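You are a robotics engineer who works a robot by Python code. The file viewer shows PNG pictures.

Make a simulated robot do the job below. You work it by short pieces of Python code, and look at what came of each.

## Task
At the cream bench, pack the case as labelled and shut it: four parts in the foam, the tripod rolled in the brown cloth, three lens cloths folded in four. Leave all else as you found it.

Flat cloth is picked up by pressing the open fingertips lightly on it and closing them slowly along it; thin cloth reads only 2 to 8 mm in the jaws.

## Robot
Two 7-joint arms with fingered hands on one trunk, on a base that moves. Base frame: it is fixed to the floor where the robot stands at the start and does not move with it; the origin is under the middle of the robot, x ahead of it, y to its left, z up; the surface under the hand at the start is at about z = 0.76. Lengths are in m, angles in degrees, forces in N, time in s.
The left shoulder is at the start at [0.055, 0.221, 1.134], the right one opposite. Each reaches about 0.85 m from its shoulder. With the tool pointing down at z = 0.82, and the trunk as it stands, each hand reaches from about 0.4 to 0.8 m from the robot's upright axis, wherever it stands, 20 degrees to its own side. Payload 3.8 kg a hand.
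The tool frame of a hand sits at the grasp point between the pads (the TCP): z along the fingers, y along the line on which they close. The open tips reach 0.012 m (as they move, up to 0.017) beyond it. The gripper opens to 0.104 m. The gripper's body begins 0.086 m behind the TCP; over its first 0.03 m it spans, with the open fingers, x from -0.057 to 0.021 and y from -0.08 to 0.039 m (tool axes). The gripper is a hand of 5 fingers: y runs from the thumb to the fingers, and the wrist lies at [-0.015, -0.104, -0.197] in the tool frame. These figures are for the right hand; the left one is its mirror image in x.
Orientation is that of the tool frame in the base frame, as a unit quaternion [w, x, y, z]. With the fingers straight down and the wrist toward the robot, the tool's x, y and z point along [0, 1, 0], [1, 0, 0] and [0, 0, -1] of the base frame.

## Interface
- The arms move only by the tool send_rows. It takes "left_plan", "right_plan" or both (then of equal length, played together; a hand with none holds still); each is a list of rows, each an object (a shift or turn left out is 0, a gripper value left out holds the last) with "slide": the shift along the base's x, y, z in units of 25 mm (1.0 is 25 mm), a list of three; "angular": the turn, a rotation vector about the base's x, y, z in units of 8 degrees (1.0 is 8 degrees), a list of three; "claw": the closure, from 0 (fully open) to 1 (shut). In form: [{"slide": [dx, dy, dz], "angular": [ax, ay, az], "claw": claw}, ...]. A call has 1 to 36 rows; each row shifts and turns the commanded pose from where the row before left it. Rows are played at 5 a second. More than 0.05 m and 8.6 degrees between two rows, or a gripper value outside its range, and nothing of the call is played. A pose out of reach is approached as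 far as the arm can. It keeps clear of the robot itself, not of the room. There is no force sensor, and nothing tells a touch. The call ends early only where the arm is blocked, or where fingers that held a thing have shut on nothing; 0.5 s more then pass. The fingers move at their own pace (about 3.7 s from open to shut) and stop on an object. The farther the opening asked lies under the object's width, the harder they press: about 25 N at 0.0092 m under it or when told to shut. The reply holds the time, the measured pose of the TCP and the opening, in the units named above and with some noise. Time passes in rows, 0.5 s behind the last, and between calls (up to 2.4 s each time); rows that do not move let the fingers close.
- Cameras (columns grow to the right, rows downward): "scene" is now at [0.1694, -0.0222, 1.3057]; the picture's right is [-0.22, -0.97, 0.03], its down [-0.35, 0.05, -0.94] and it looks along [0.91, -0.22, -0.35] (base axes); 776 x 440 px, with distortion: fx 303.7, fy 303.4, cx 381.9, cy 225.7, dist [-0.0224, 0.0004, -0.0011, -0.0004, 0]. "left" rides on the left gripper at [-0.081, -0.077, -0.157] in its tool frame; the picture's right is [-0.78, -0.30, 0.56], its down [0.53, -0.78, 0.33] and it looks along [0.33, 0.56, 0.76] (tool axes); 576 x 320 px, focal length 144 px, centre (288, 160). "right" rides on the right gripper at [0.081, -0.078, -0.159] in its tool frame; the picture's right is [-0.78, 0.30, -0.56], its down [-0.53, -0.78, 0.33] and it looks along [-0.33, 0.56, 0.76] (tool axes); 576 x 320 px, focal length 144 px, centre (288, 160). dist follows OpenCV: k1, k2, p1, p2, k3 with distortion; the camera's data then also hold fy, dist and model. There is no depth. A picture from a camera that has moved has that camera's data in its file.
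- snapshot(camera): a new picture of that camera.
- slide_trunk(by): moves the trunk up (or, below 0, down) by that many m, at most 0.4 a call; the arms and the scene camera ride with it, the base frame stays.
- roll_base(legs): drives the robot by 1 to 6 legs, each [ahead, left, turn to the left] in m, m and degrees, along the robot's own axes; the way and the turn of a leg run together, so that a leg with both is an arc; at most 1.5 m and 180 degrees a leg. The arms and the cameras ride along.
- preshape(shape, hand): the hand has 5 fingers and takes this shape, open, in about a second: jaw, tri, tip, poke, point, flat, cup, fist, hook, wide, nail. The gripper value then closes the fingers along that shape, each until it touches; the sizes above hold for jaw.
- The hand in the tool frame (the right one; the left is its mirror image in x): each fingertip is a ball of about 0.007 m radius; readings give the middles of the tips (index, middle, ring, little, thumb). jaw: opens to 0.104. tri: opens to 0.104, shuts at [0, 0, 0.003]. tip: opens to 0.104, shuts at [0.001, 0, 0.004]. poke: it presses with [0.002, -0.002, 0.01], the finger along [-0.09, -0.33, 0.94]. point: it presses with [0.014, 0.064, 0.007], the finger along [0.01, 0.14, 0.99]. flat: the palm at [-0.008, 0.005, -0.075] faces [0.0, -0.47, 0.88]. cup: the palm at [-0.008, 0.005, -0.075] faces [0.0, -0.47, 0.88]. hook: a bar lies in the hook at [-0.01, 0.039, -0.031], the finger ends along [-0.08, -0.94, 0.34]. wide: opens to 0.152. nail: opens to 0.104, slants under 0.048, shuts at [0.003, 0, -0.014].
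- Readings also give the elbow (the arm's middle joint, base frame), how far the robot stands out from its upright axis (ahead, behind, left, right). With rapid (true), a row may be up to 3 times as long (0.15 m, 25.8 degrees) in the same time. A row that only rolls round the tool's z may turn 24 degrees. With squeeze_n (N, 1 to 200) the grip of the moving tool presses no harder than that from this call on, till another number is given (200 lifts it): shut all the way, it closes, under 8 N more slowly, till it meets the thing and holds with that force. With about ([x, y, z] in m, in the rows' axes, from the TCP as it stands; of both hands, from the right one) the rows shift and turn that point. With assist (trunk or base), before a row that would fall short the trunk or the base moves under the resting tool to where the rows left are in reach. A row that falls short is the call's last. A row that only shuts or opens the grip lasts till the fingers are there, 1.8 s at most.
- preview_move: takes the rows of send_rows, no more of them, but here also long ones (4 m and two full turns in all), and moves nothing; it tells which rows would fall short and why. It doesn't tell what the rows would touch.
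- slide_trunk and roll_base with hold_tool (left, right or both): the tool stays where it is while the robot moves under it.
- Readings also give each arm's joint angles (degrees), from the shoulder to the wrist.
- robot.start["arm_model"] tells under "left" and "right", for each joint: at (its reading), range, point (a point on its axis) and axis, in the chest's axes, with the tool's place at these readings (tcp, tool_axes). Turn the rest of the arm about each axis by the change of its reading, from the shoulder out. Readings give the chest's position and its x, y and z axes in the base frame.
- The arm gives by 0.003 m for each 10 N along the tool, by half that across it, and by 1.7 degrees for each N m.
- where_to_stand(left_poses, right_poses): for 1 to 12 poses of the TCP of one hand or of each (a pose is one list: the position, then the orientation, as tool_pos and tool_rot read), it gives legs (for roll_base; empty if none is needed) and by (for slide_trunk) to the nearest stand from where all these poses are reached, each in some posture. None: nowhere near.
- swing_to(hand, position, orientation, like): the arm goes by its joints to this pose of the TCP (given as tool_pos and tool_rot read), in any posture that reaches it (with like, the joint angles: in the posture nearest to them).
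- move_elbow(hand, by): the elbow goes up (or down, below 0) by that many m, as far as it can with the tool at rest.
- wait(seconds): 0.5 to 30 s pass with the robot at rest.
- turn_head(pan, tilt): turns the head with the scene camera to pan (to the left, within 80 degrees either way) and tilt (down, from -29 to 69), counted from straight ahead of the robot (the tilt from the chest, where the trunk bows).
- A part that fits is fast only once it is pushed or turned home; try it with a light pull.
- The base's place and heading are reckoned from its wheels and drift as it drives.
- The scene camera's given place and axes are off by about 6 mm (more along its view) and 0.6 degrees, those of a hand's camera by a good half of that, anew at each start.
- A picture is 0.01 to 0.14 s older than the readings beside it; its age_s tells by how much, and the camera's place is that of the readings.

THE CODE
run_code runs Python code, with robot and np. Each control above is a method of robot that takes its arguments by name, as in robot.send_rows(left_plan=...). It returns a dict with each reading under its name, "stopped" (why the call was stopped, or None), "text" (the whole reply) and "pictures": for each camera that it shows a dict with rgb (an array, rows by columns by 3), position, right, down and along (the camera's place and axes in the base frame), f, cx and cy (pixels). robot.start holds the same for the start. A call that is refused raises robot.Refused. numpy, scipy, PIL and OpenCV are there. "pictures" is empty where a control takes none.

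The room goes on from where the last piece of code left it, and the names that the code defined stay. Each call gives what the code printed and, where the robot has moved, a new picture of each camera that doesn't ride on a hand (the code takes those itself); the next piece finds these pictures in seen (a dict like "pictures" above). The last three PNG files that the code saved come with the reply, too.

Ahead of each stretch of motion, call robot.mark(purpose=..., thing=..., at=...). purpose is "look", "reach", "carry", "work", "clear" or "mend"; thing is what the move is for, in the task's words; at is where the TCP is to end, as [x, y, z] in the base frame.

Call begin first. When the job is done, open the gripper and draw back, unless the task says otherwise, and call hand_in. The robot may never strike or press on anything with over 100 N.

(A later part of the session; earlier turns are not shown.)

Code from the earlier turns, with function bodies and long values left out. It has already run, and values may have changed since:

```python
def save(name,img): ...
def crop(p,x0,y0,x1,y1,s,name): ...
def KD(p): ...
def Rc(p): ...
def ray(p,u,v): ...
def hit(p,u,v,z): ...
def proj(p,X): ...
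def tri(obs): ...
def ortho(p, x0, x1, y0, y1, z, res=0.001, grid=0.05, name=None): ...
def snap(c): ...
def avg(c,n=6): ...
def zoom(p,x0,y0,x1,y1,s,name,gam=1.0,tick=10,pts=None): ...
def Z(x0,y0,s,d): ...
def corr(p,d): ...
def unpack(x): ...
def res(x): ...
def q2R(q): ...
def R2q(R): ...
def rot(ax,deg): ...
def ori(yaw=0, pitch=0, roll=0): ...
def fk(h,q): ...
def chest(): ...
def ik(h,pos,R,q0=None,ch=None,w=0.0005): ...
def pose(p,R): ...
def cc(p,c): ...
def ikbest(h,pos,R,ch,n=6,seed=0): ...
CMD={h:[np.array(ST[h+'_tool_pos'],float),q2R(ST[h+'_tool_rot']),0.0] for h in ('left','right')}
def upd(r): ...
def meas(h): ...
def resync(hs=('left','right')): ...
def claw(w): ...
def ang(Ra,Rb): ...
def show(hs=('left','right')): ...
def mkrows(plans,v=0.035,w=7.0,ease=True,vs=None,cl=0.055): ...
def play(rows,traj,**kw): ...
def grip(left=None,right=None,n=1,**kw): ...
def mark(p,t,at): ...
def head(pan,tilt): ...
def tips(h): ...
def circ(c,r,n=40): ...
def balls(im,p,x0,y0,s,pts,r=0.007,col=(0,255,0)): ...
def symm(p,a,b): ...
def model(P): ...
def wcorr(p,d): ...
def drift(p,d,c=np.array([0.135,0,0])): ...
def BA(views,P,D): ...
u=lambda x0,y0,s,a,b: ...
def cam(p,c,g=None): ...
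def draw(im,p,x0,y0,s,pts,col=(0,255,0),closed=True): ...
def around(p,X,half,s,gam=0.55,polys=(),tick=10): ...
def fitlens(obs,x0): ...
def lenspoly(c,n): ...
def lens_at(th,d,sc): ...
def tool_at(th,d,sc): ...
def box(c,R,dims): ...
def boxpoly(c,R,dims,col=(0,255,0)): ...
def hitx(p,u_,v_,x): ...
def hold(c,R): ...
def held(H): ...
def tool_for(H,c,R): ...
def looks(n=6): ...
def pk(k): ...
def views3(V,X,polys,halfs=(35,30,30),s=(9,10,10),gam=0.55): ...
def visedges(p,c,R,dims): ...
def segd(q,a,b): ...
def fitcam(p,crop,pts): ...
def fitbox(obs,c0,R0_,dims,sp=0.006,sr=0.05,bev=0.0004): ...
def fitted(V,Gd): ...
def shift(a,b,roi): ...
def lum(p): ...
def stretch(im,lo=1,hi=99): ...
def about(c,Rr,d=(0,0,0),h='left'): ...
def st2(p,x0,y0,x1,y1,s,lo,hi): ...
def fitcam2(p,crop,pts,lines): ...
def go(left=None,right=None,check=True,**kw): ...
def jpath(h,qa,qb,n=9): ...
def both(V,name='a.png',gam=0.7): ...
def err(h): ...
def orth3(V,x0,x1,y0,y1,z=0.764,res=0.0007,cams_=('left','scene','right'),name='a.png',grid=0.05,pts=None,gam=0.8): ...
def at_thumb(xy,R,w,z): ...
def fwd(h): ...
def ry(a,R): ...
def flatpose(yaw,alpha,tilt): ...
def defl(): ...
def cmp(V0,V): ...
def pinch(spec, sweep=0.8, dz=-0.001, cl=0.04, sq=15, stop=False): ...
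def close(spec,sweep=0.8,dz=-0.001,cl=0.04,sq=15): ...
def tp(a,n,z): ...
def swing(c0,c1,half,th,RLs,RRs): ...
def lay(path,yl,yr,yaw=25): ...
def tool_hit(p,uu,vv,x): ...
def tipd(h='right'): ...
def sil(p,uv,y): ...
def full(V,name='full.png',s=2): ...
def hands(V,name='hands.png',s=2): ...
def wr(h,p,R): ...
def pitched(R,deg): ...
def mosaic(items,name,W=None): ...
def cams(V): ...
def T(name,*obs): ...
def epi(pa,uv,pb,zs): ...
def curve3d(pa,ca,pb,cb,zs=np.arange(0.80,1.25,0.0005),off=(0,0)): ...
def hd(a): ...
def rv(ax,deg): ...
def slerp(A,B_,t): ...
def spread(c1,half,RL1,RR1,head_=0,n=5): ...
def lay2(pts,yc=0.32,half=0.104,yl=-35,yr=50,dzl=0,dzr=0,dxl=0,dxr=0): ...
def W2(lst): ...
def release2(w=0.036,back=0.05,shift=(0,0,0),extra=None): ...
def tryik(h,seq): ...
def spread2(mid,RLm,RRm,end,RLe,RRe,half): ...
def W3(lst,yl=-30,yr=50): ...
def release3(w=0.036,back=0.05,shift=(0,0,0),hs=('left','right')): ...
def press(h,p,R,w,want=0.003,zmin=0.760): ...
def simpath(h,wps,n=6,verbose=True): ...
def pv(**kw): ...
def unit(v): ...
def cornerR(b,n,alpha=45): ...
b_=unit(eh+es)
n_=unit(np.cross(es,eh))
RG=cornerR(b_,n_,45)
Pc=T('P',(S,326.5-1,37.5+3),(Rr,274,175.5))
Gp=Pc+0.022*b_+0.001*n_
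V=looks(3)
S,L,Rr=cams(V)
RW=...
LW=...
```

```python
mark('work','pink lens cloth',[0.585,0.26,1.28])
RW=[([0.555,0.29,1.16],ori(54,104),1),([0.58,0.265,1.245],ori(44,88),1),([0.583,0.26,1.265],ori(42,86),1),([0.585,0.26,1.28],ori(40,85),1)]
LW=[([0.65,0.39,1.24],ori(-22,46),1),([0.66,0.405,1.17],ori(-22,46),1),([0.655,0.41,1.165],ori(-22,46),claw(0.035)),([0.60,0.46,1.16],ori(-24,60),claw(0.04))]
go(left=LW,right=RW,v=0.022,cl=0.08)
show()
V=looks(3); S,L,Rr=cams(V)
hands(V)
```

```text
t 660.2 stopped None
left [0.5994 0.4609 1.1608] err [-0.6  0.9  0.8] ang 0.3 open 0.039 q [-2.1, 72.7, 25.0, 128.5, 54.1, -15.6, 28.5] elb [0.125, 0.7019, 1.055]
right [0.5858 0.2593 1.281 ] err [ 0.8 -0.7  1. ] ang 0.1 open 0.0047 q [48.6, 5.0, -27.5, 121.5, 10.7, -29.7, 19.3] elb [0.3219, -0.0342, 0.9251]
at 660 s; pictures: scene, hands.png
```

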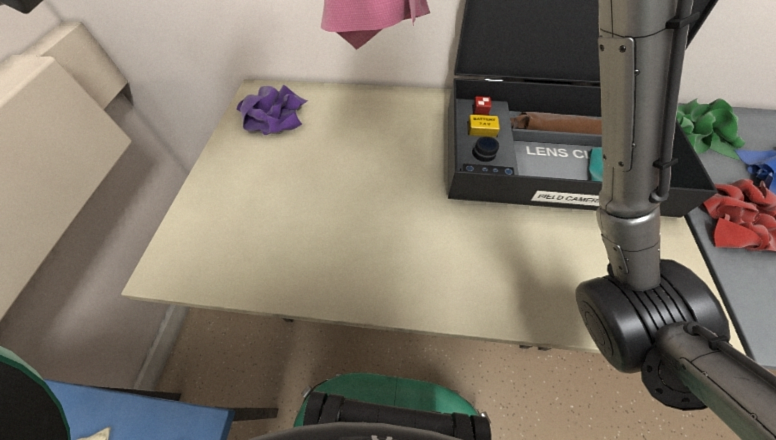

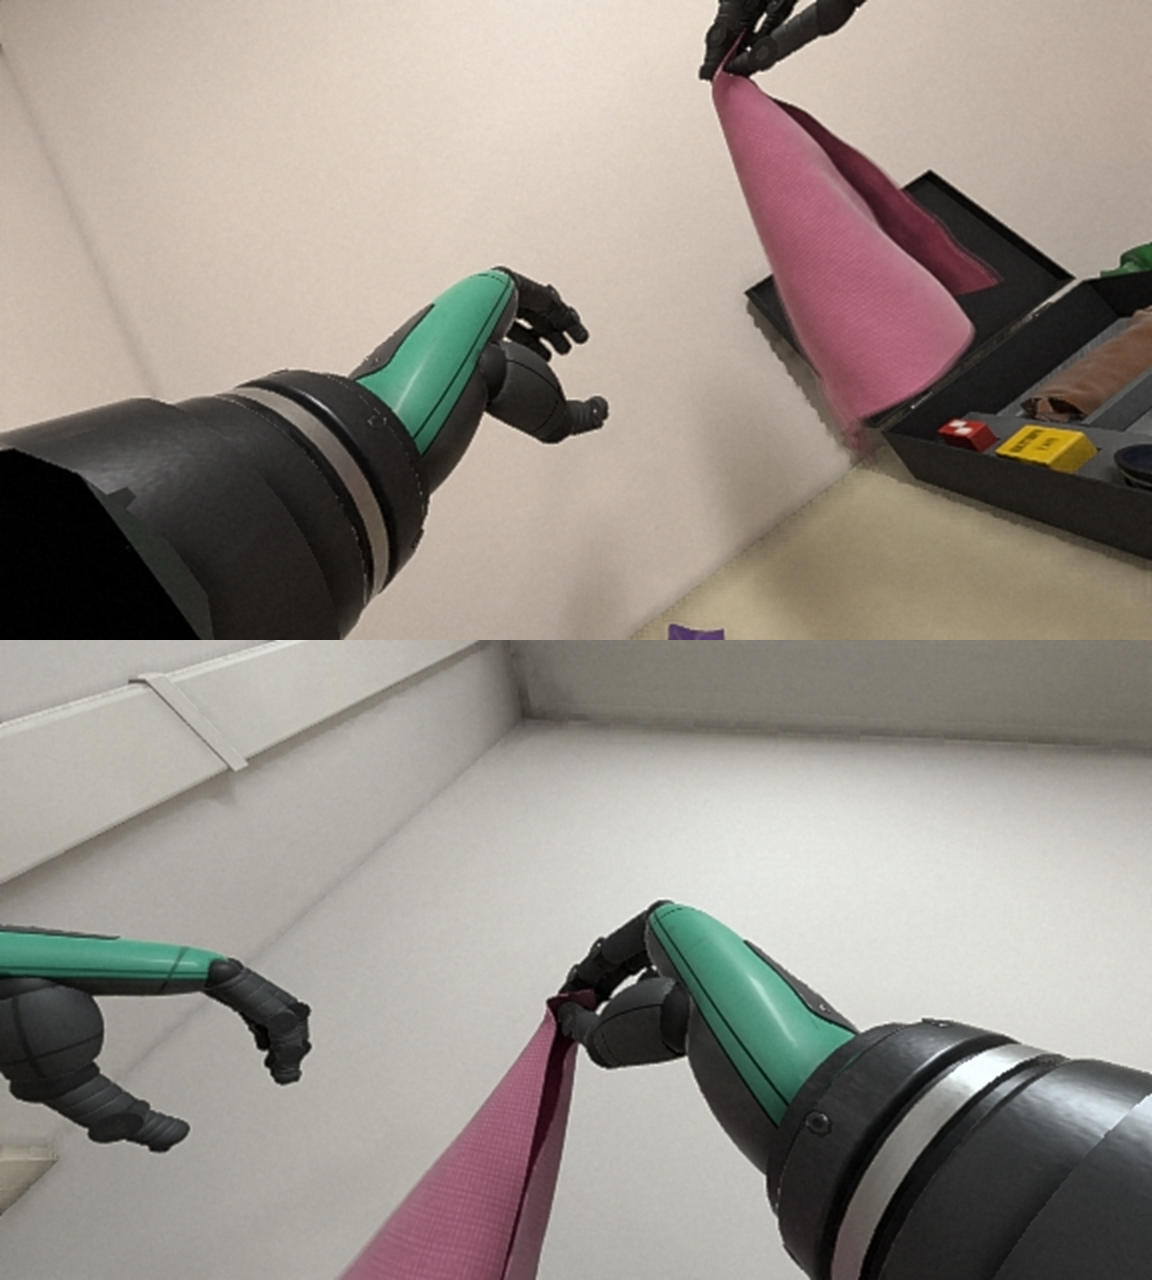

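```python
V=looks(4); S,L,Rr=cams(V)
mosaic([(V['scene'],300,0,450,80,7),(V['left'],360,80,520,250,5)],'a.png')
```

```text
at 663 s; pictures: a.png
```

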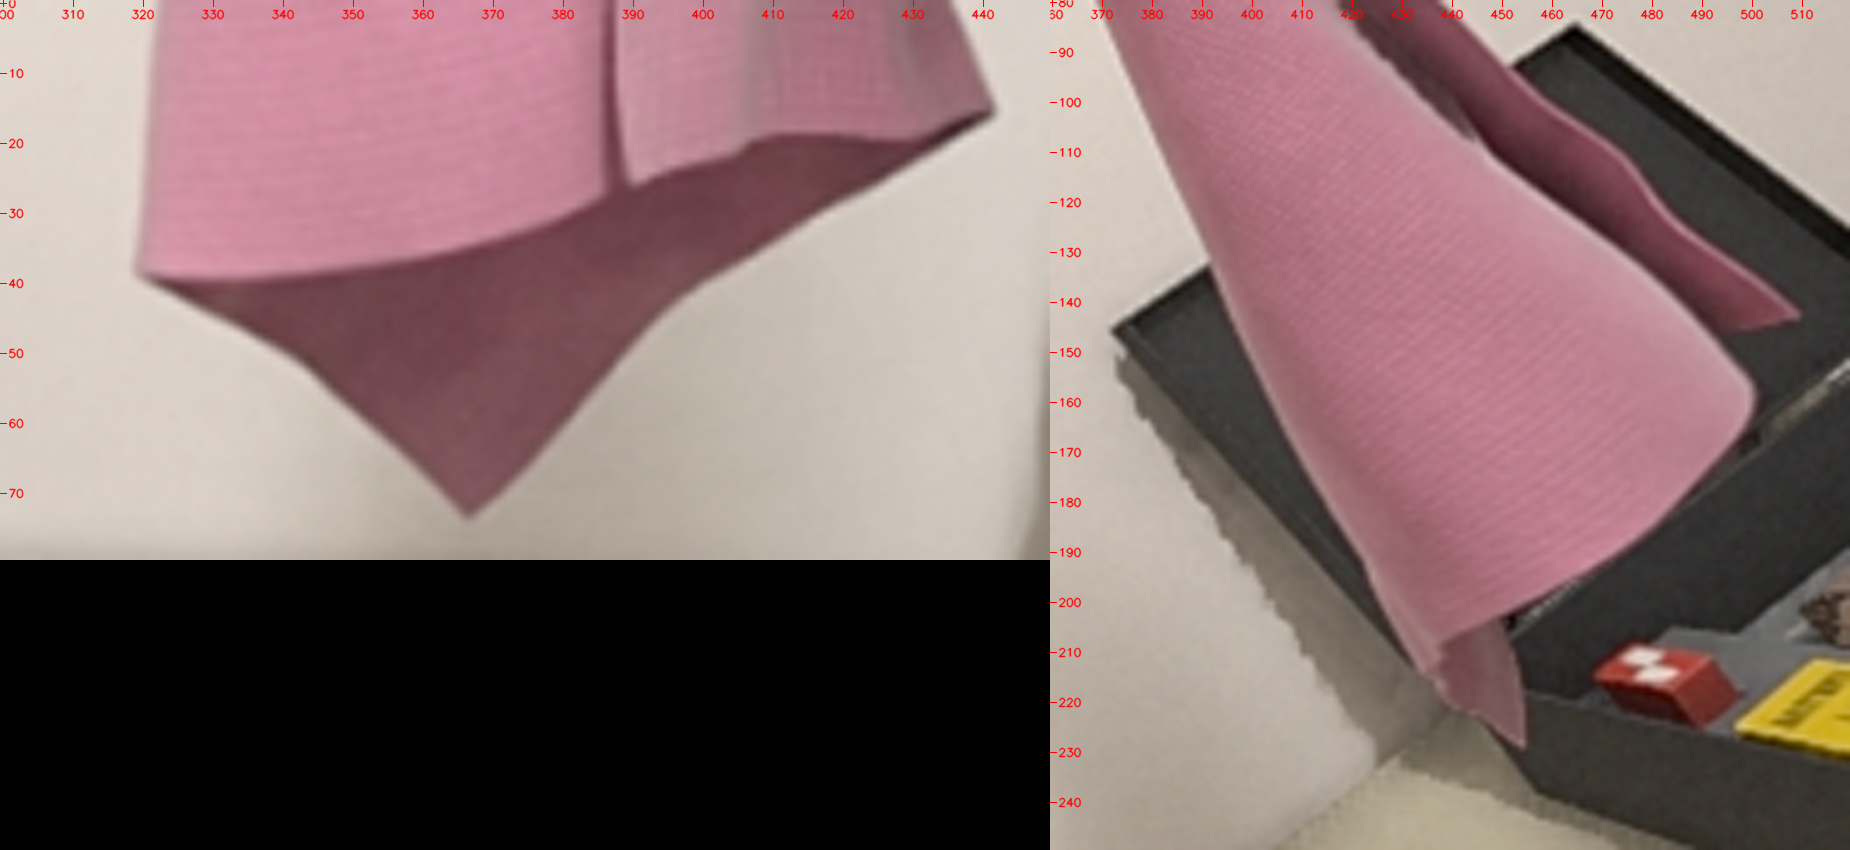

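```python
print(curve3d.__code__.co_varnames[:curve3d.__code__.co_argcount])
T('Qr',(S,389,29),(L,509,143.3))
T('low',(S,366,76),(L,454,229))
poly=[(436,208),(445,204),(452,201),(460,197),(470,191),(482,183),(490,175),(497,167),(500.5,160),(499,153)]
pts=[(x-1,y+3) for x,y in [(322,39.5),(335,39.5),(350,38),(365,35),(375,32),(382,29),(386,27)]]
r=curve3d(S,pts,L,poly)
print(r)
print(proj(Rr,np.array([0.55,0.27,1.06])))
```

```text
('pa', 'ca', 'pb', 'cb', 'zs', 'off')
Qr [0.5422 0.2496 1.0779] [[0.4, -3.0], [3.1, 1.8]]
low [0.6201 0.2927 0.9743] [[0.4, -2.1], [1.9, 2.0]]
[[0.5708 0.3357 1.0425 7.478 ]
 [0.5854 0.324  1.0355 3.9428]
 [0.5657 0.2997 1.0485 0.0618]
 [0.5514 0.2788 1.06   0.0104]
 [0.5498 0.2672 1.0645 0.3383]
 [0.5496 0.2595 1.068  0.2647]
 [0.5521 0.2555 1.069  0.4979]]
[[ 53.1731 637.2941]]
at 663 s; pictures: none, as the robot has not moved
```

```python
for yw,p in [(10,[0.60,0.26,1.285]),(0,[0.61,0.25,1.285]),(-15,[0.61,0.24,1.285]),(-30,[0.62,0.22,1.285])]:
    RW=[(p,ori(yw,80),1)]
    print(yw, wr('right',np.array(p),ori(yw,80)), pv(right=RW))
    try: print(simpath('right',RW))
    except Exception as e: print(e)
LW=[([0.55,0.42,1.10],ori(-30,92),claw(0.04)),([0.53,0.33,1.035],ori(-35,120),claw(0.038))]
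print(pv(left=LW)); print(simpath('left',LW)); print(wr('left',np.array(LW[-1][0]),LW[-1][1]))
```

```text
10 [0.3938 0.2084 1.2168] every row is in reach
right 
too many values to unpack (expected 2)
0 [0.3979 0.235  1.2168] every row is in reach
right 
too many values to unpack (expected 2)
-15 [0.4013 0.2804 1.2168] every row is in reach
right 
too many values to unpack (expected 2)
-30 [0.4288 0.313  1.2168] every row is in reach
right 
too many values to unpack (expected 2)
every row is in reach
left 
Traceback (most recent call last):
  File "code291", line 7, in <module>
    print(pv(left=LW)); print(simpath('left',LW)); print(wr('left',np.array(LW[-1][0]),LW[-1][1]))
                              ~~~~~~~^^^^^^^^^^^
  File "code245", line 3, in simpath
    for pb,Rb in wps:
        ^^^^^
ValueError: too many values to unpack (expected 2)
at 664 s; pictures: scene
```

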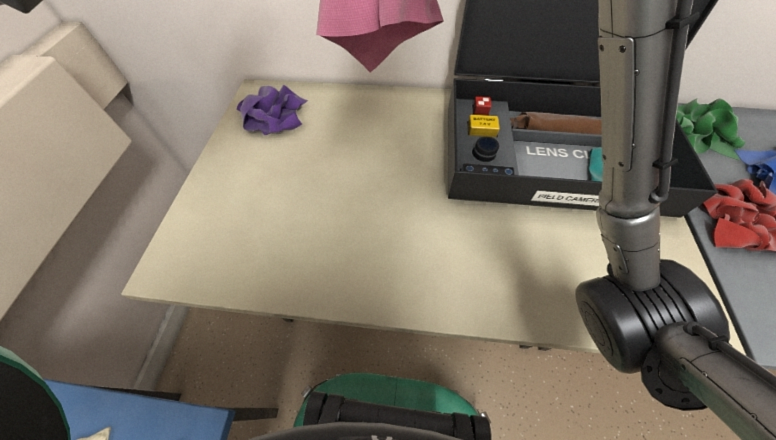

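```python
mark('reach','pink lens cloth',[0.53,0.33,1.035])
RW=[([0.592,0.26,1.283],ori(28,83),1),([0.60,0.26,1.285],ori(15,80),1)]
LW=[([0.55,0.42,1.10],ori(-30,92),claw(0.04)),([0.53,0.33,1.035],ori(-35,120),claw(0.038))]
go(left=LW,right=RW,v=0.022)
robot.wait(seconds=1.0)
upd() if False else None
V=looks(4); S,L,Rr=cams(V)
show()
mosaic([(V['scene'],280,0,450,110,6),(V['left'],250,110,390,250,6)],'a.png')
```

```text
t 667.0 stopped None
left [0.5297 0.3302 1.0346] err [-0.3  0.2 -0.4] ang 0.1 open 0.0374 q [9.1, 27.2, -23.4, 102.2, 21.0, 66.7, 9.8] elb [0.1411, 0.5428, 0.869]
right [0.6006 0.2589 1.2866] err [ 0.6 -1.1  1.6] ang 0.3 open 0.0047 q [57.0, -0.4, -39.8, 119.5, -30.2, -55.6, 38.9] elb [0.3469, -0.0011, 0.9552]
at 668 s; pictures: scene, a.png
```

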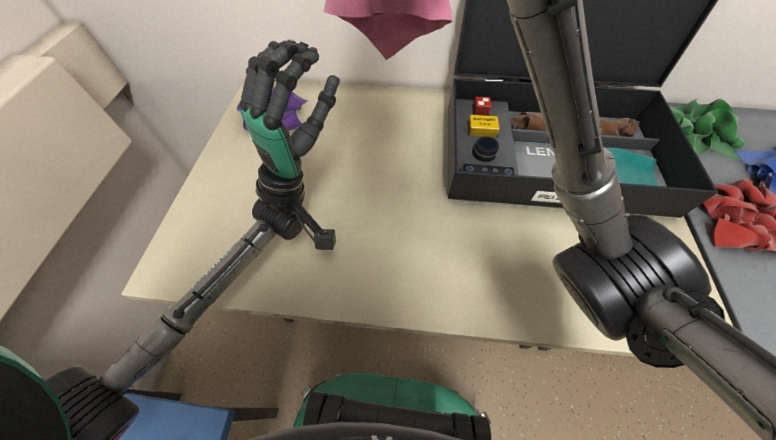

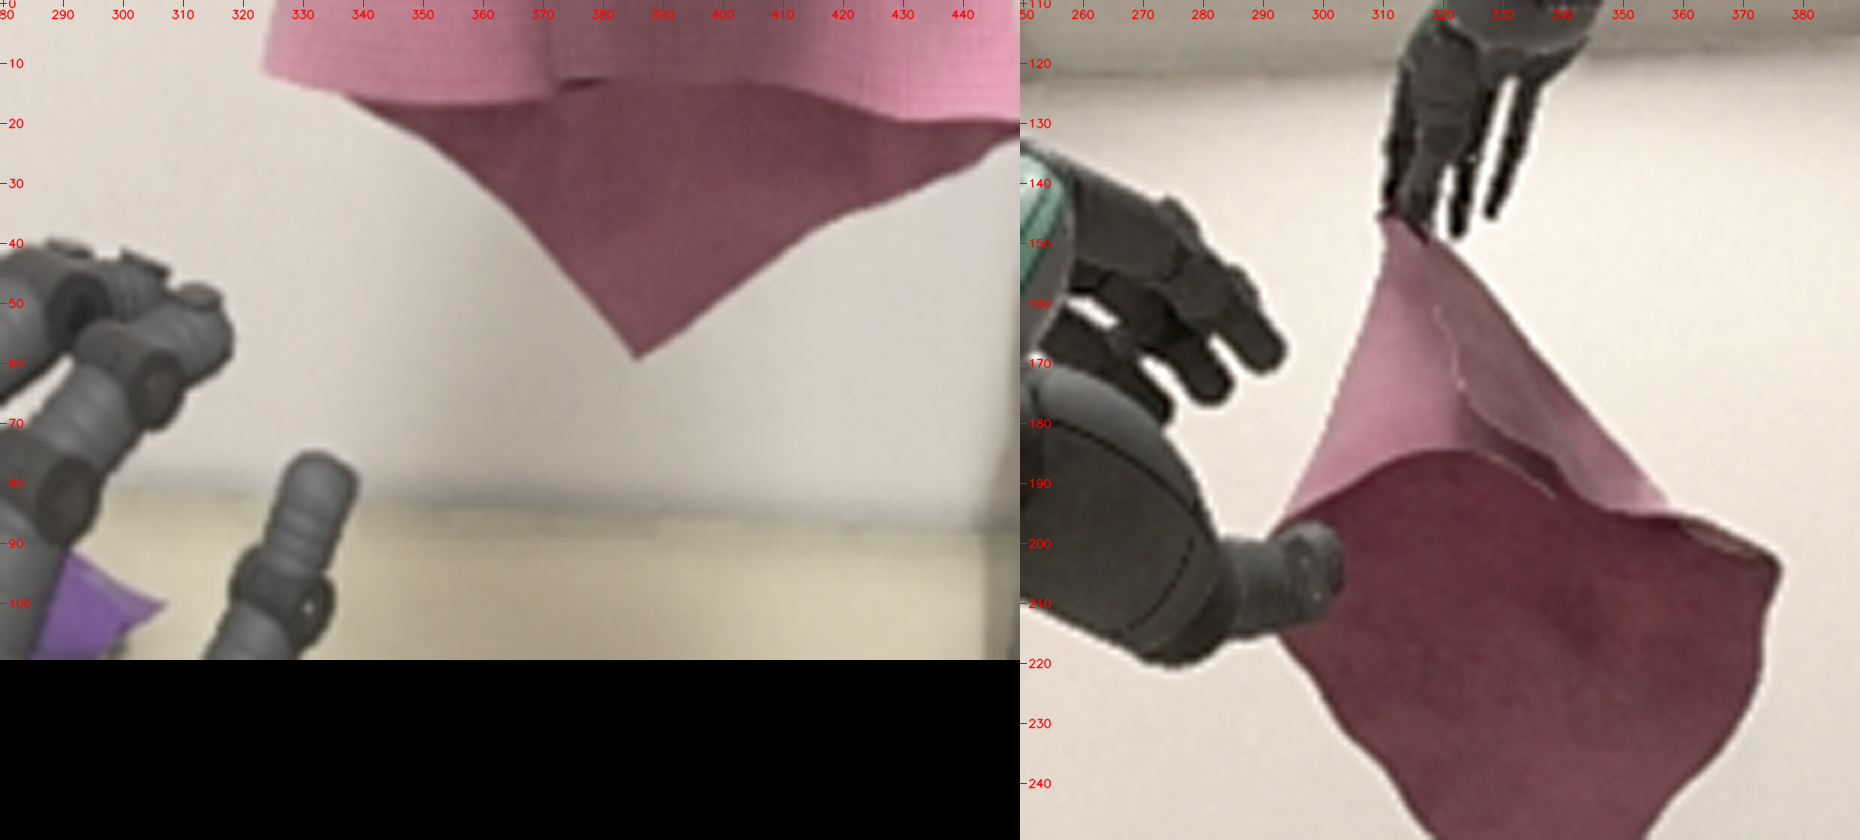

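```python
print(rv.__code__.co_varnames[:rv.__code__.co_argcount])
Rh=rv(hd(15),28)@ori(15,38)
print(Rh, wr('right',np.array([0.60,0.265,1.29]),Rh))
RW=[([0.595,0.265,1.29],Rh,1)]
print(pv(right=RW))
print(simpath('right',[(np.array(RW[0][0]),Rh)]))
```

```text
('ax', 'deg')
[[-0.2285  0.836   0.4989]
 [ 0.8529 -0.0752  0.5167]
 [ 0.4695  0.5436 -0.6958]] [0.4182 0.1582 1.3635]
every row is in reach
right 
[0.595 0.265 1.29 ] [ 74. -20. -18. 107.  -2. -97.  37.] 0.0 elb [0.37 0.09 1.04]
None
at 668 s; pictures: scene
```

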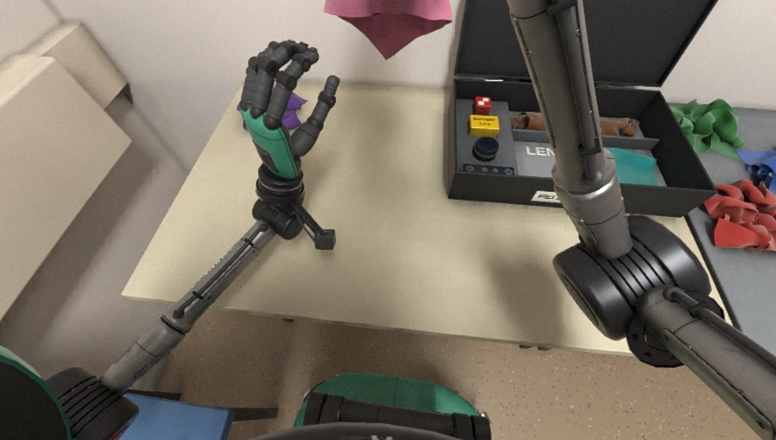

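```python
mark('work','pink lens cloth',[0.595,0.265,1.29])
go(right=RW,v=0.02,w=5)
robot.wait(seconds=1.0)
V=looks(4); S,L,Rr=cams(V)
show()
mosaic([(V['scene'],280,0,450,110,6),(V['left'],250,110,390,250,6)],'a.png')
```

```text
t 670.7 stopped None
left [0.5303 0.3299 1.0349] err [ 0.3 -0.1 -0.1] ang 0.1 open 0.0374 q [9.1, 27.2, -23.4, 102.1, 21.1, 66.6, 9.8] elb [0.1411, 0.5428, 0.869]
right [0.5952 0.2643 1.2919] err [ 0.2 -0.7  1.9] ang 0.3 open 0.0047 q [92.6, 12.4, -41.6, 106.8, 29.9, -88.9, 70.0] elb [0.405, -0.065, 1.1241]
at 672 s; pictures: scene, a.png
```

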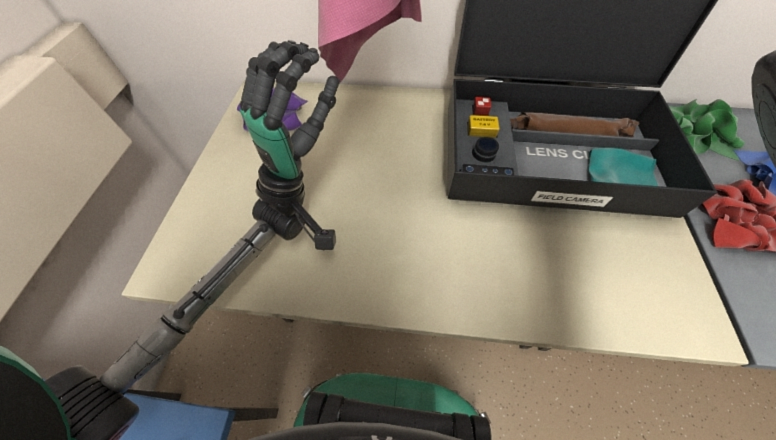

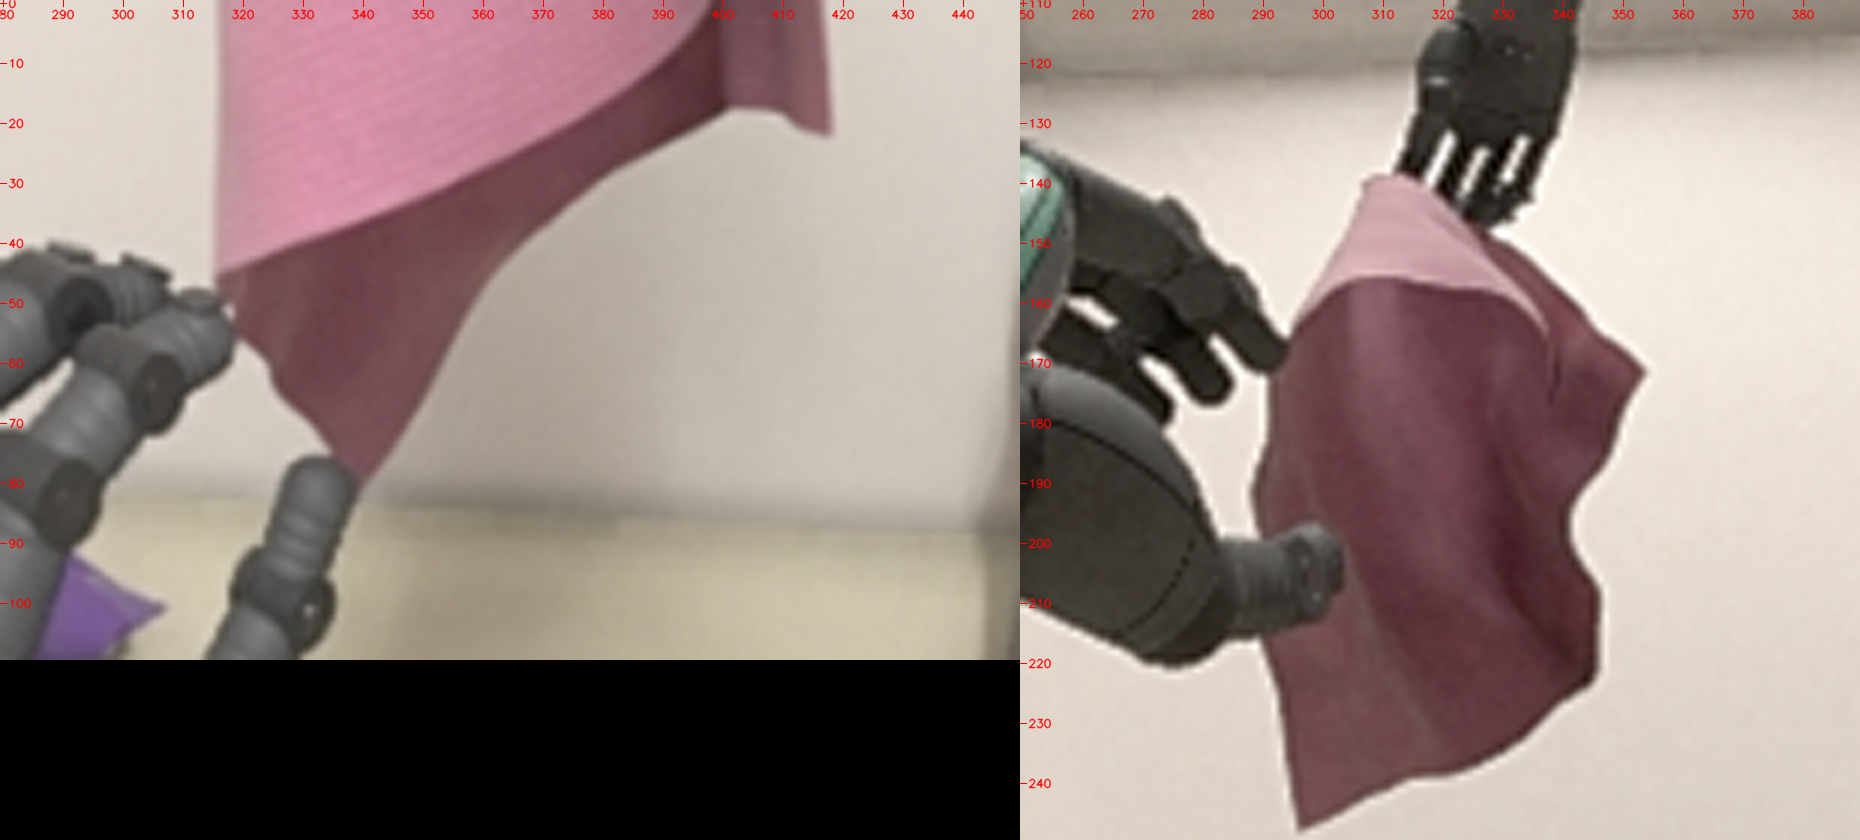

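```python
mark('look','pink lens cloth',CMD['left'][0])
head(8,38)
V=looks(4); S,L,Rr=cams(V)
mosaic([(V['scene'],290,10,450,160,6),(V['left'],280,130,370,250,8)],'a.png')
```

```text
at 673 s; pictures: scene, a.png
```

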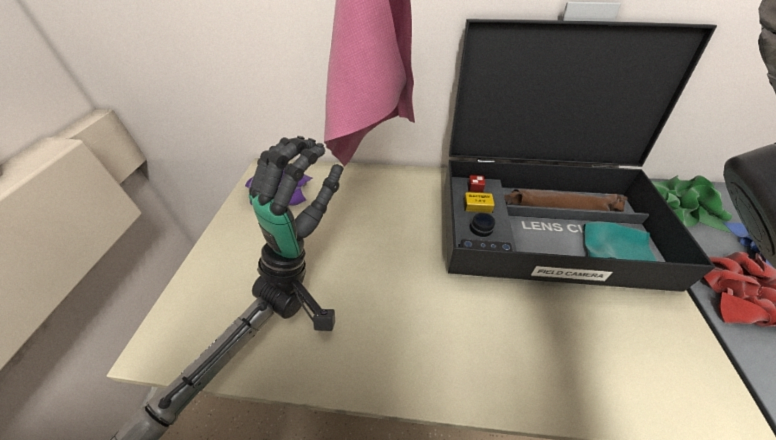

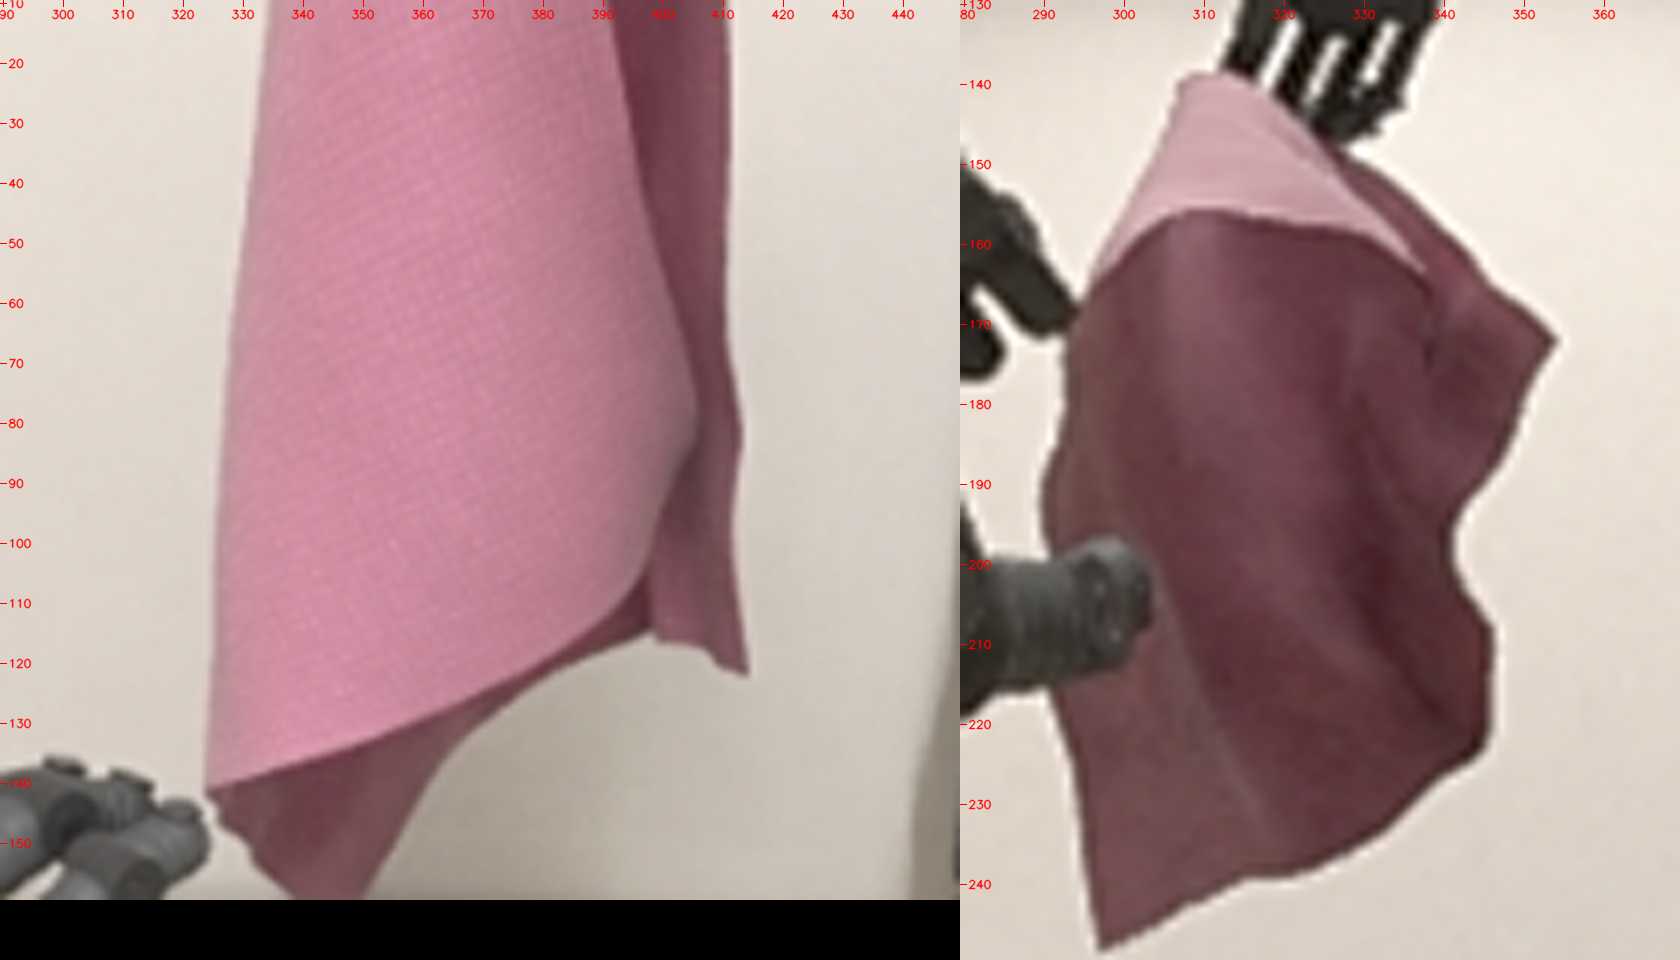

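```python
T('Qr',(S,414,122),(L,354,172))
T('low',(S,344,165),(L,297,248))
tp=tips('left')
for k in (0,4): print(k,tp[k],proj(S,tp[k]),proj(L,tp[k]))
poly=[(293,176),(296,166),(300,161),(305,157),(311,155.5),(320,157.5),(328,158.5),(333,161),(337,165),(338.7,170),(338.3,176)]
pts=[(x-0.5,y+3) for x,y in [(326,140.5),(340,136),(355,131),(370,125),(382,118),(390,112),(395,107),(398,99),(401,90),(405,82)]]
r=curve3d(S,pts,L,poly)
print(r)
c=L
for uv in [(338.3,176),(338.7,170),(337,165)]:
    for z in (1.07,1.08,1.09,1.10):
        p=hit(L,*uv,z); print(uv,z,p,proj(S,p))
```

```text
Qr [0.549  0.2238 1.0822] [[-2.1, -1.0], [1.7, 0.1]]
low [0.5931 0.3257 0.983 ] [[-0.7, -0.1], [0.8, 0.2]]
0 [0.5186 0.3302 1.0595] [[318.0786 147.7759]] [[291.4878 167.0847]]
4 [0.5435 0.3207 1.0132] [[336.2062 168.1668]] [[299.7111 202.8242]]
[[0.5166 0.3195 1.067  0.0574]
 [0.5105 0.3003 1.0775 0.1084]
 [0.5165 0.2844 1.081  0.2498]
 [0.5237 0.2688 1.085  0.2517]
 [0.5349 0.2569 1.088  0.2076]
 [0.5575 0.2506 1.084  0.3522]
 [0.5613 0.2452 1.0885 2.5287]
 [0.5661 0.2422 1.096  2.6323]
 [0.5733 0.2396 1.1035 2.506 ]
 [0.5789 0.2356 1.1105 3.186 ]]
(338.3, 176) 1.07 [0.5465 0.2562 1.07  ] [[383.787  130.4579]]
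(338.3, 176) 1.08 [0.5542 0.2526 1.08  ] [[387.4761 119.4859]]
(338.3, 176) 1.09 [0.5619 0.2491 1.09  ] [[391.2114 108.3805]]
(338.3, 176) 1.1 [0.5697 0.2456 1.1   ] [[394.993   97.1417]]
(338.7, 170) 1.07 [0.5347 0.2568 1.07  ] [[381.9003 135.6327]]
(338.7, 170) 1.08 [0.5418 0.2533 1.08  ] [[385.5634 124.7094]]
(338.7, 170) 1.09 [0.5489 0.2498 1.09  ] [[389.283  113.6218]]
(338.7, 170) 1.1 [0.556  0.2463 1.1   ] [[393.0595 102.3684]]
(337, 165) 1.07 [0.5252 0.2604 1.07  ] [[377.6162 139.8495]]
(337, 165) 1.08 [0.5318 0.2571 1.08  ] [[381.0808 128.9808]]
(337, 165) 1.09 [0.5384 0.2538 1.09  ] [[384.6071 117.9231]]
(337, 165) 1.1 [0.5449 0.2505 1.1   ] [[388.196  106.6737]]
at 673 s; pictures: none, as the robot has not moved
```

```python
RQ=ori(42,140)
LW=[([0.535,0.285,1.028],ori(0,132),claw(0.035)),([0.548,0.249,1.05],RQ,claw(0.034))]
print(pv(left=LW)); simpath('left',[(np.array(a),b) for a,b,c in LW])
print(wr('left',np.array(LW[-1][0]),RQ), np.array(LW[-1][0])+RQ@np.array([-0.081,-0.077,-0.157]))
```

```text
every row is in reach
left 
[0.535 0.285 1.028] [ 12.   4. -24.  90.   9.  79. -24.] 0.0 elb [0.16 0.43 0.84]
[0.548 0.249 1.05 ] [ 21. -12. -19.  75.  -5.  89. -63.] 0.0 elb [0.2  0.35 0.86]
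[0.5031 0.2287 0.8322] [0.571  0.1607 0.8802]
at 673 s; pictures: scene
```

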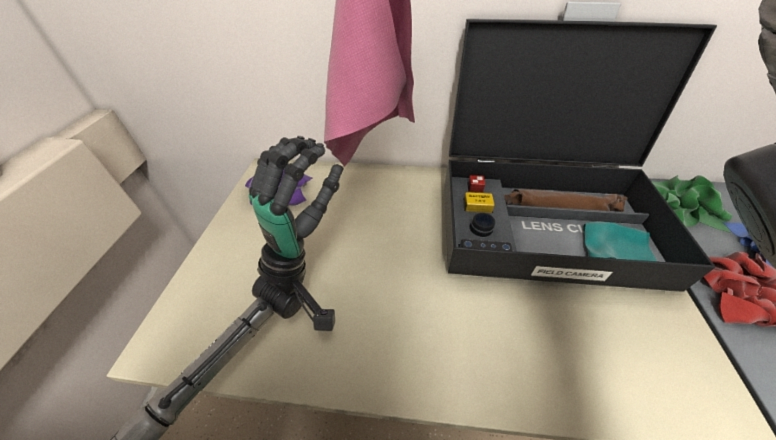

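```python
dl=np.array([0,0.012,0.025])
LW=[(np.array([0.535,0.285,1.028])+dl*0.7,ori(0,130),claw(0.035)),(np.array([0.548,0.249,1.05])+dl,RQ,claw(0.034))]
p0=CMD['right'][0].copy()
RW=[(p0+dl*0.85,Rh,1),(p0+dl,Rh,1)]
mark('reach','pink lens cloth',LW[-1][0])
go(left=LW,right=RW,v=0.015,w=6)
V=looks(4); S,L,Rr=cams(V)
show()
mosaic([(V['scene'],330,40,450,160,7),(V['left'],250,130,350,230,9)],'a.png')
```

```text
t 676.5 stopped None
left [0.548  0.2614 1.075 ] err [ 0.   0.4 -0. ] ang 0.3 open 0.0339 q [29.5, 6.4, -39.8, 81.1, 20.7, 86.6, -79.9] elb [0.2369, 0.4339, 0.8671]
right [0.5952 0.2772 1.3158] err [0.2 0.2 0.8] ang 0.3 open 0.0047 q [99.7, 12.1, -44.7, 101.8, 33.7, -87.7, 72.3] elb [0.4049, -0.0619, 1.158]
at 677 s; pictures: scene, a.png
```

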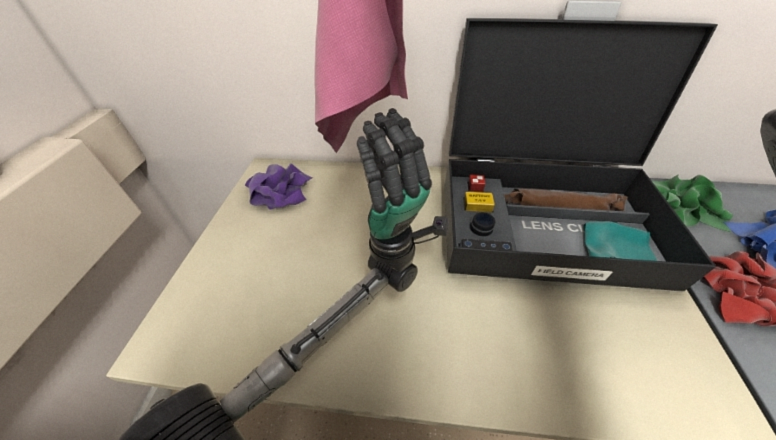

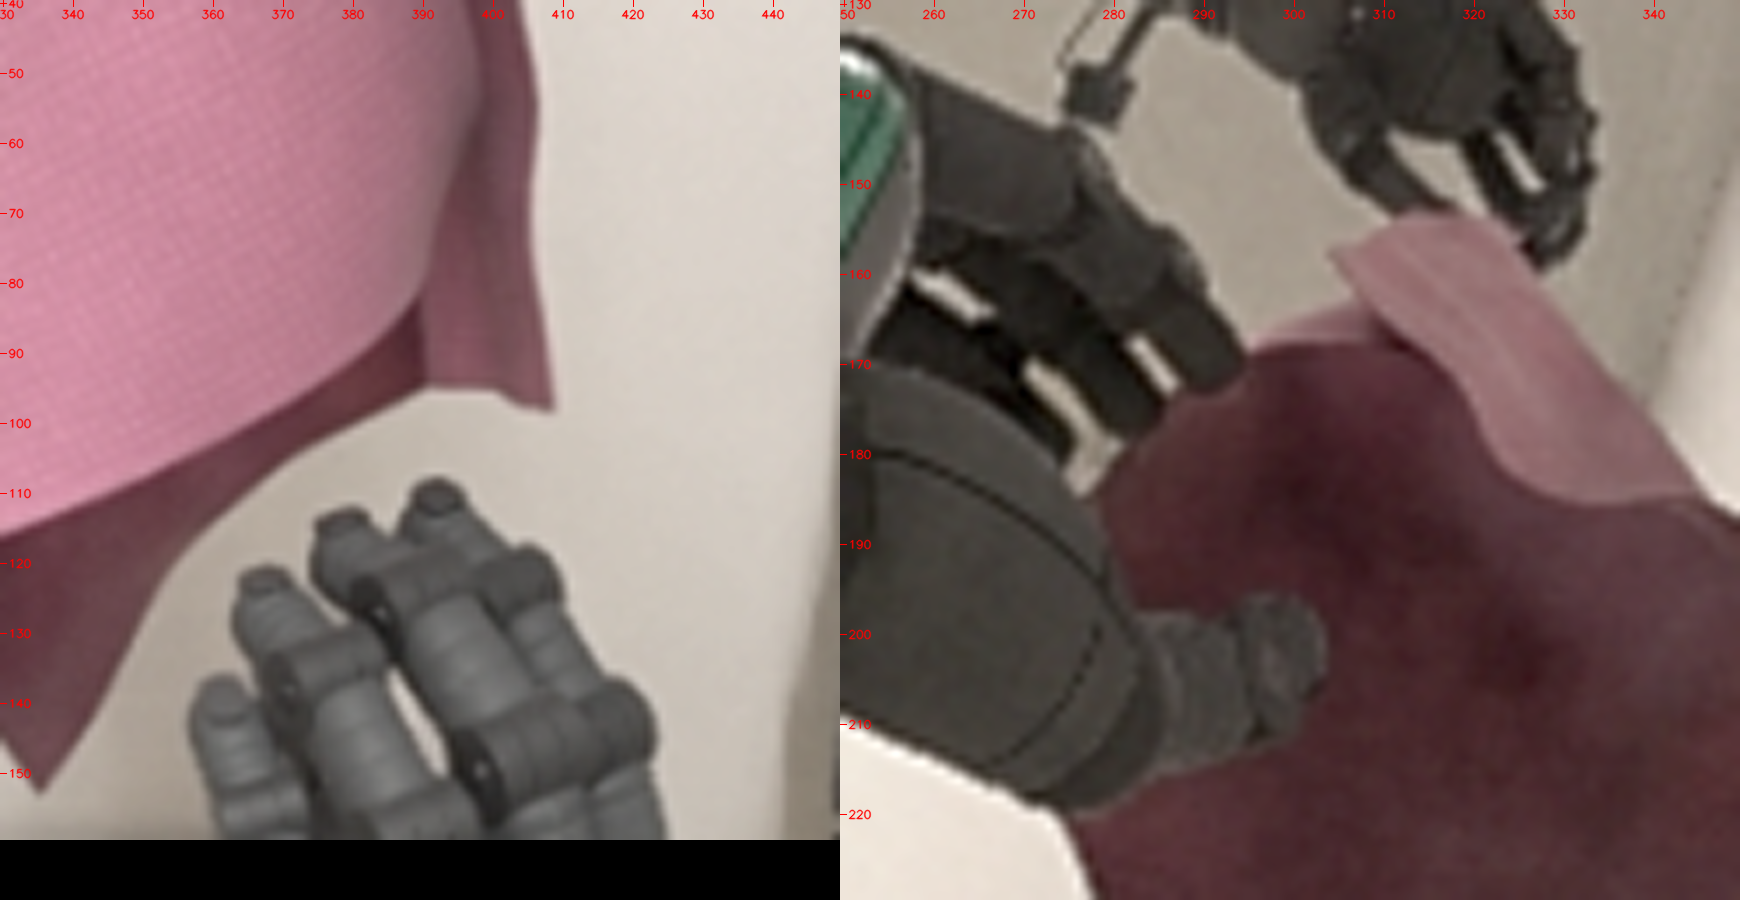

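```python
V=looks(4); S,L,Rr=cams(V)
mosaic([(V['scene'],350,50,430,130,10),(V['left'],270,140,350,210,12)],'a.png')
tp=tips('left')
for k in range(5): print(k,tp[k],proj(S,tp[k]),proj(L,tp[k]))
for p in [(0.565,0.2595,1.119),(0.55,0.2615,1.115),(0.535,0.269,1.113),(0.524,0.281,1.11),(0.549,0.236,1.107)]:
    print(p,proj(S,np.array(p)),proj(L,np.array(p)))
```

```text
0 [0.5412 0.2468 1.0942] [[391.0736 112.589 ]] [[291.8419 168.5261]]
1 [0.5283 0.2585 1.0942] [[378.946  117.6981]] [[282.2556 173.3754]]
2 [0.5151 0.269  1.0915] [[367.4457 125.6823]] [[272.4397 177.8486]]
3 [0.4977 0.2741 1.083 ] [[360.3197 141.241 ]] [[259.3227 179.7356]]
4 [0.5643 0.2751 1.061 ] [[370.5771 128.2788]] [[298.9501 201.1025]]
(0.565, 0.2595, 1.119) [[382.0207  80.5728]] [[307.5463 174.8448]]
(0.55, 0.2615, 1.115) [[378.4216  89.8153]] [[298.0313 174.3201]]
(0.535, 0.269, 1.113) [[369.4248  97.4229]] [[288.1423 176.3932]]
(0.524, 0.281, 1.11) [[356.4843 104.4527]] [[280.1066 181.6956]]
(0.549, 0.236, 1.107) [[401.7234  98.4002]] [[299.9689 160.8575]]
at 677 s; pictures: a.png
```

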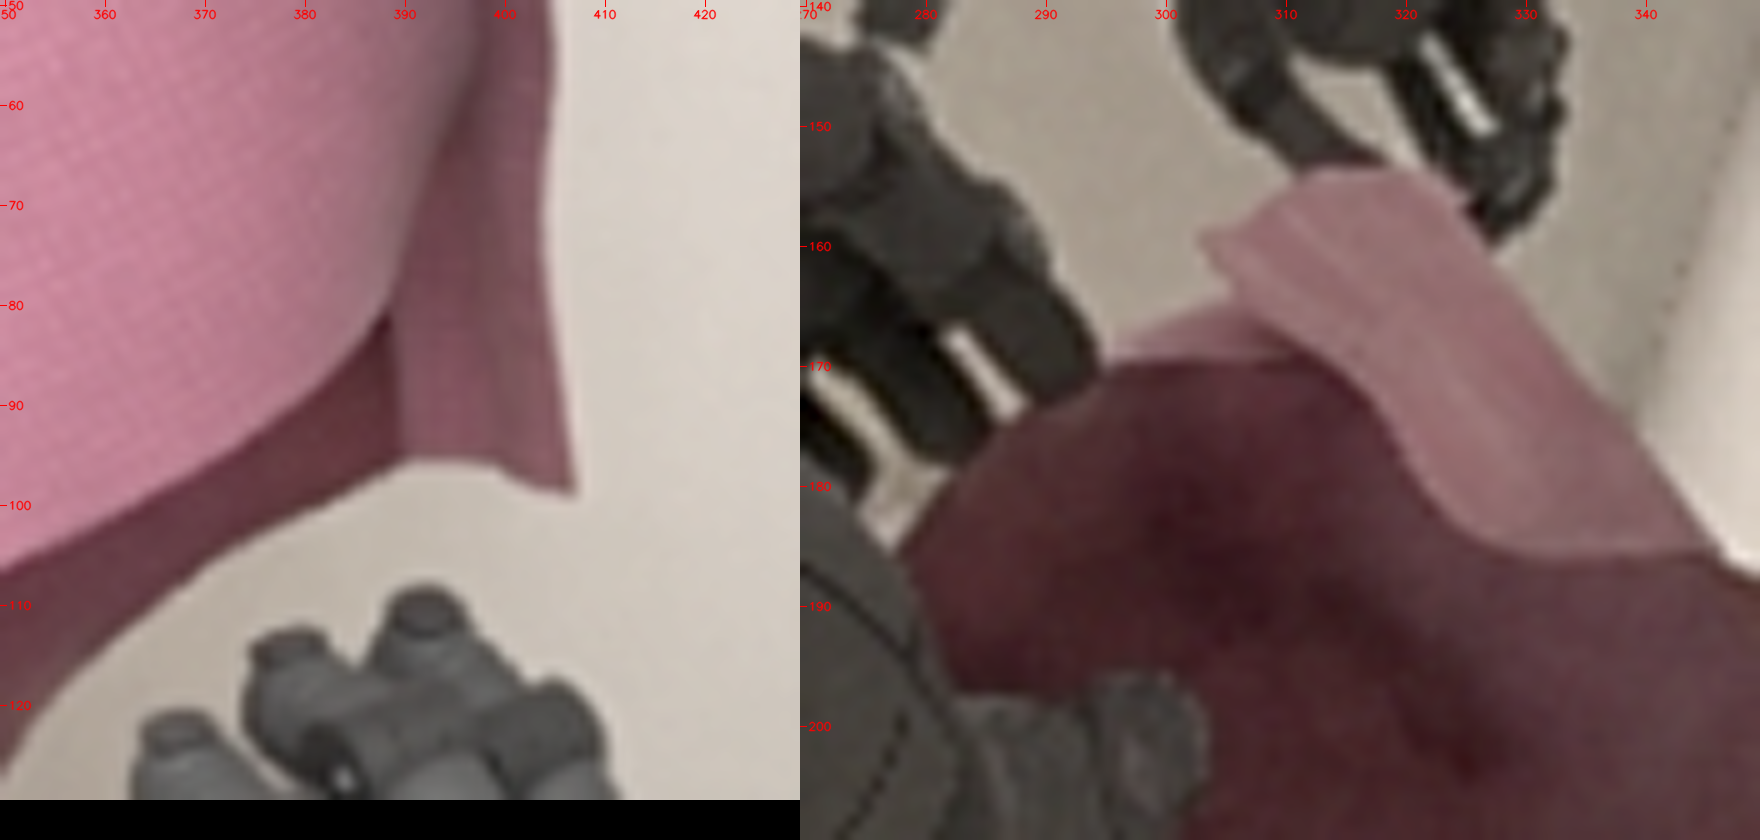

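```python
Qr=T('Qr',(S,406,99),(L,303.5,158.7))
poly=[(277,186),(282,178),(288,173),(295,170),(303,169.3),(311,169.3),(316,170)]
pts=[(x-1,y) for x,y in [(350,106),(360,101),(370,96),(378,90.3),(384,85),(388,80)]]
print(curve3d(S,pts,L,poly))
poly2=[(303.5,159),(306,163),(310,167),(315,171),(319,176),(322,181),(327,185),(335,185.5)]
pts2=[(x-1,y) for x,y in [(407,99),(402,98),(398,96),(393,95.5),(390,96)]]
print(curve3d(S,pts2,L,poly2))
for uv in [(303,169.3),(307,169.3),(311,169.3),(315,169.5)]:
    for z in (1.11,1.115,1.12,1.125):
        p=hit(L,*uv,z); print(uv,z,p,proj(S,p))
```

```text
Qr [0.5536 0.2311 1.1046] [[0.4, -0.1], [-0.1, 0.3]]
[[0.5209 0.2883 1.1095 0.017 ]
 [0.5246 0.2782 1.1135 0.2471]
 [0.5305 0.2685 1.1165 0.1026]
 [0.538  0.2611 1.1195 0.1297]
 [0.5482 0.2562 1.121  0.1908]
 [0.558  0.2531 1.1225 0.1649]]
[[0.5546 0.2317 1.104  0.0057]
 [0.5634 0.238  1.101  0.1195]
 [0.5762 0.2437 1.0975 0.1213]
 [0.601  0.2524 1.087  0.0313]
 [0.5947 0.2554 1.089  0.647 ]]
(303, 169.3) 1.11 [0.5563 0.249  1.11  ] [[390.5666  92.3753]]
(303, 169.3) 1.115 [0.5559 0.2508 1.115 ] [[388.8865  87.8745]]
(303, 169.3) 1.12 [0.5556 0.2526 1.12  ] [[387.1691  83.2757]]
(303, 169.3) 1.125 [0.5552 0.2544 1.125 ] [[385.4132  78.5759]]
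(307, 169.3) 1.11 [0.5623 0.2473 1.11  ] [[392.7255  90.1422]]
(307, 169.3) 1.115 [0.5621 0.2491 1.115 ] [[391.1396  85.6198]]
(307, 169.3) 1.12 [0.5619 0.2508 1.12  ] [[389.5198  81.0028]]
(307, 169.3) 1.125 [0.5617 0.2526 1.125 ] [[387.865   76.2883]]
(311, 169.3) 1.11 [0.5683 0.2456 1.11  ] [[394.8047  87.992 ]]
(311, 169.3) 1.115 [0.5682 0.2473 1.115 ] [[393.3077  83.4506]]
(311, 169.3) 1.12 [0.5681 0.249  1.12  ] [[391.78    78.8179]]
(311, 169.3) 1.125 [0.5681 0.2507 1.125 ] [[390.2205  74.0912]]
(315, 169.5) 1.11 [0.5742 0.2442 1.11  ] [[396.5418  85.883 ]]
(315, 169.5) 1.115 [0.5743 0.2459 1.115 ] [[395.1205  81.325 ]]
(315, 169.5) 1.12 [0.5744 0.2476 1.12  ] [[393.671   76.6789]]
(315, 169.5) 1.125 [0.5744 0.2493 1.125 ] [[392.1925  71.9423]]
at 677 s; pictures: none, as the robot has not moved
```

```python
Gq=np.array([0.557,0.2545,1.135])
mark('reach','pink lens cloth',Gq)
go(left=[([0.551,0.2535,1.088],RQ,claw(.034)),([0.553,0.2525,1.105],RQ,claw(.034)),(Gq,RQ,claw(.026))],v=0.01,cl=0.07,squeeze_n=15)
V=looks(3); S,L,Rr=cams(V)
show()
mosaic([(V['scene'],340,20,440,120,8),(V['left'],265,140,345,215,12)],'a.png')
```

```text
t 679.4 stopped None
left [0.5572 0.2547 1.1351] err [0.2 0.2 0.1] ang 0.2 open 0.0285 q [32.2, 5.2, -37.9, 87.3, 21.4, 77.2, -80.9] elb [0.251, 0.4289, 0.8742]
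right [0.595 0.277 1.316] err [0. 0. 1.] ang 0.3 open 0.0047 q [99.7, 12.1, -44.7, 101.8, 33.7, -87.7, 72.3] elb [0.4049, -0.0619, 1.158]
at 679 s; pictures: scene, a.png
```

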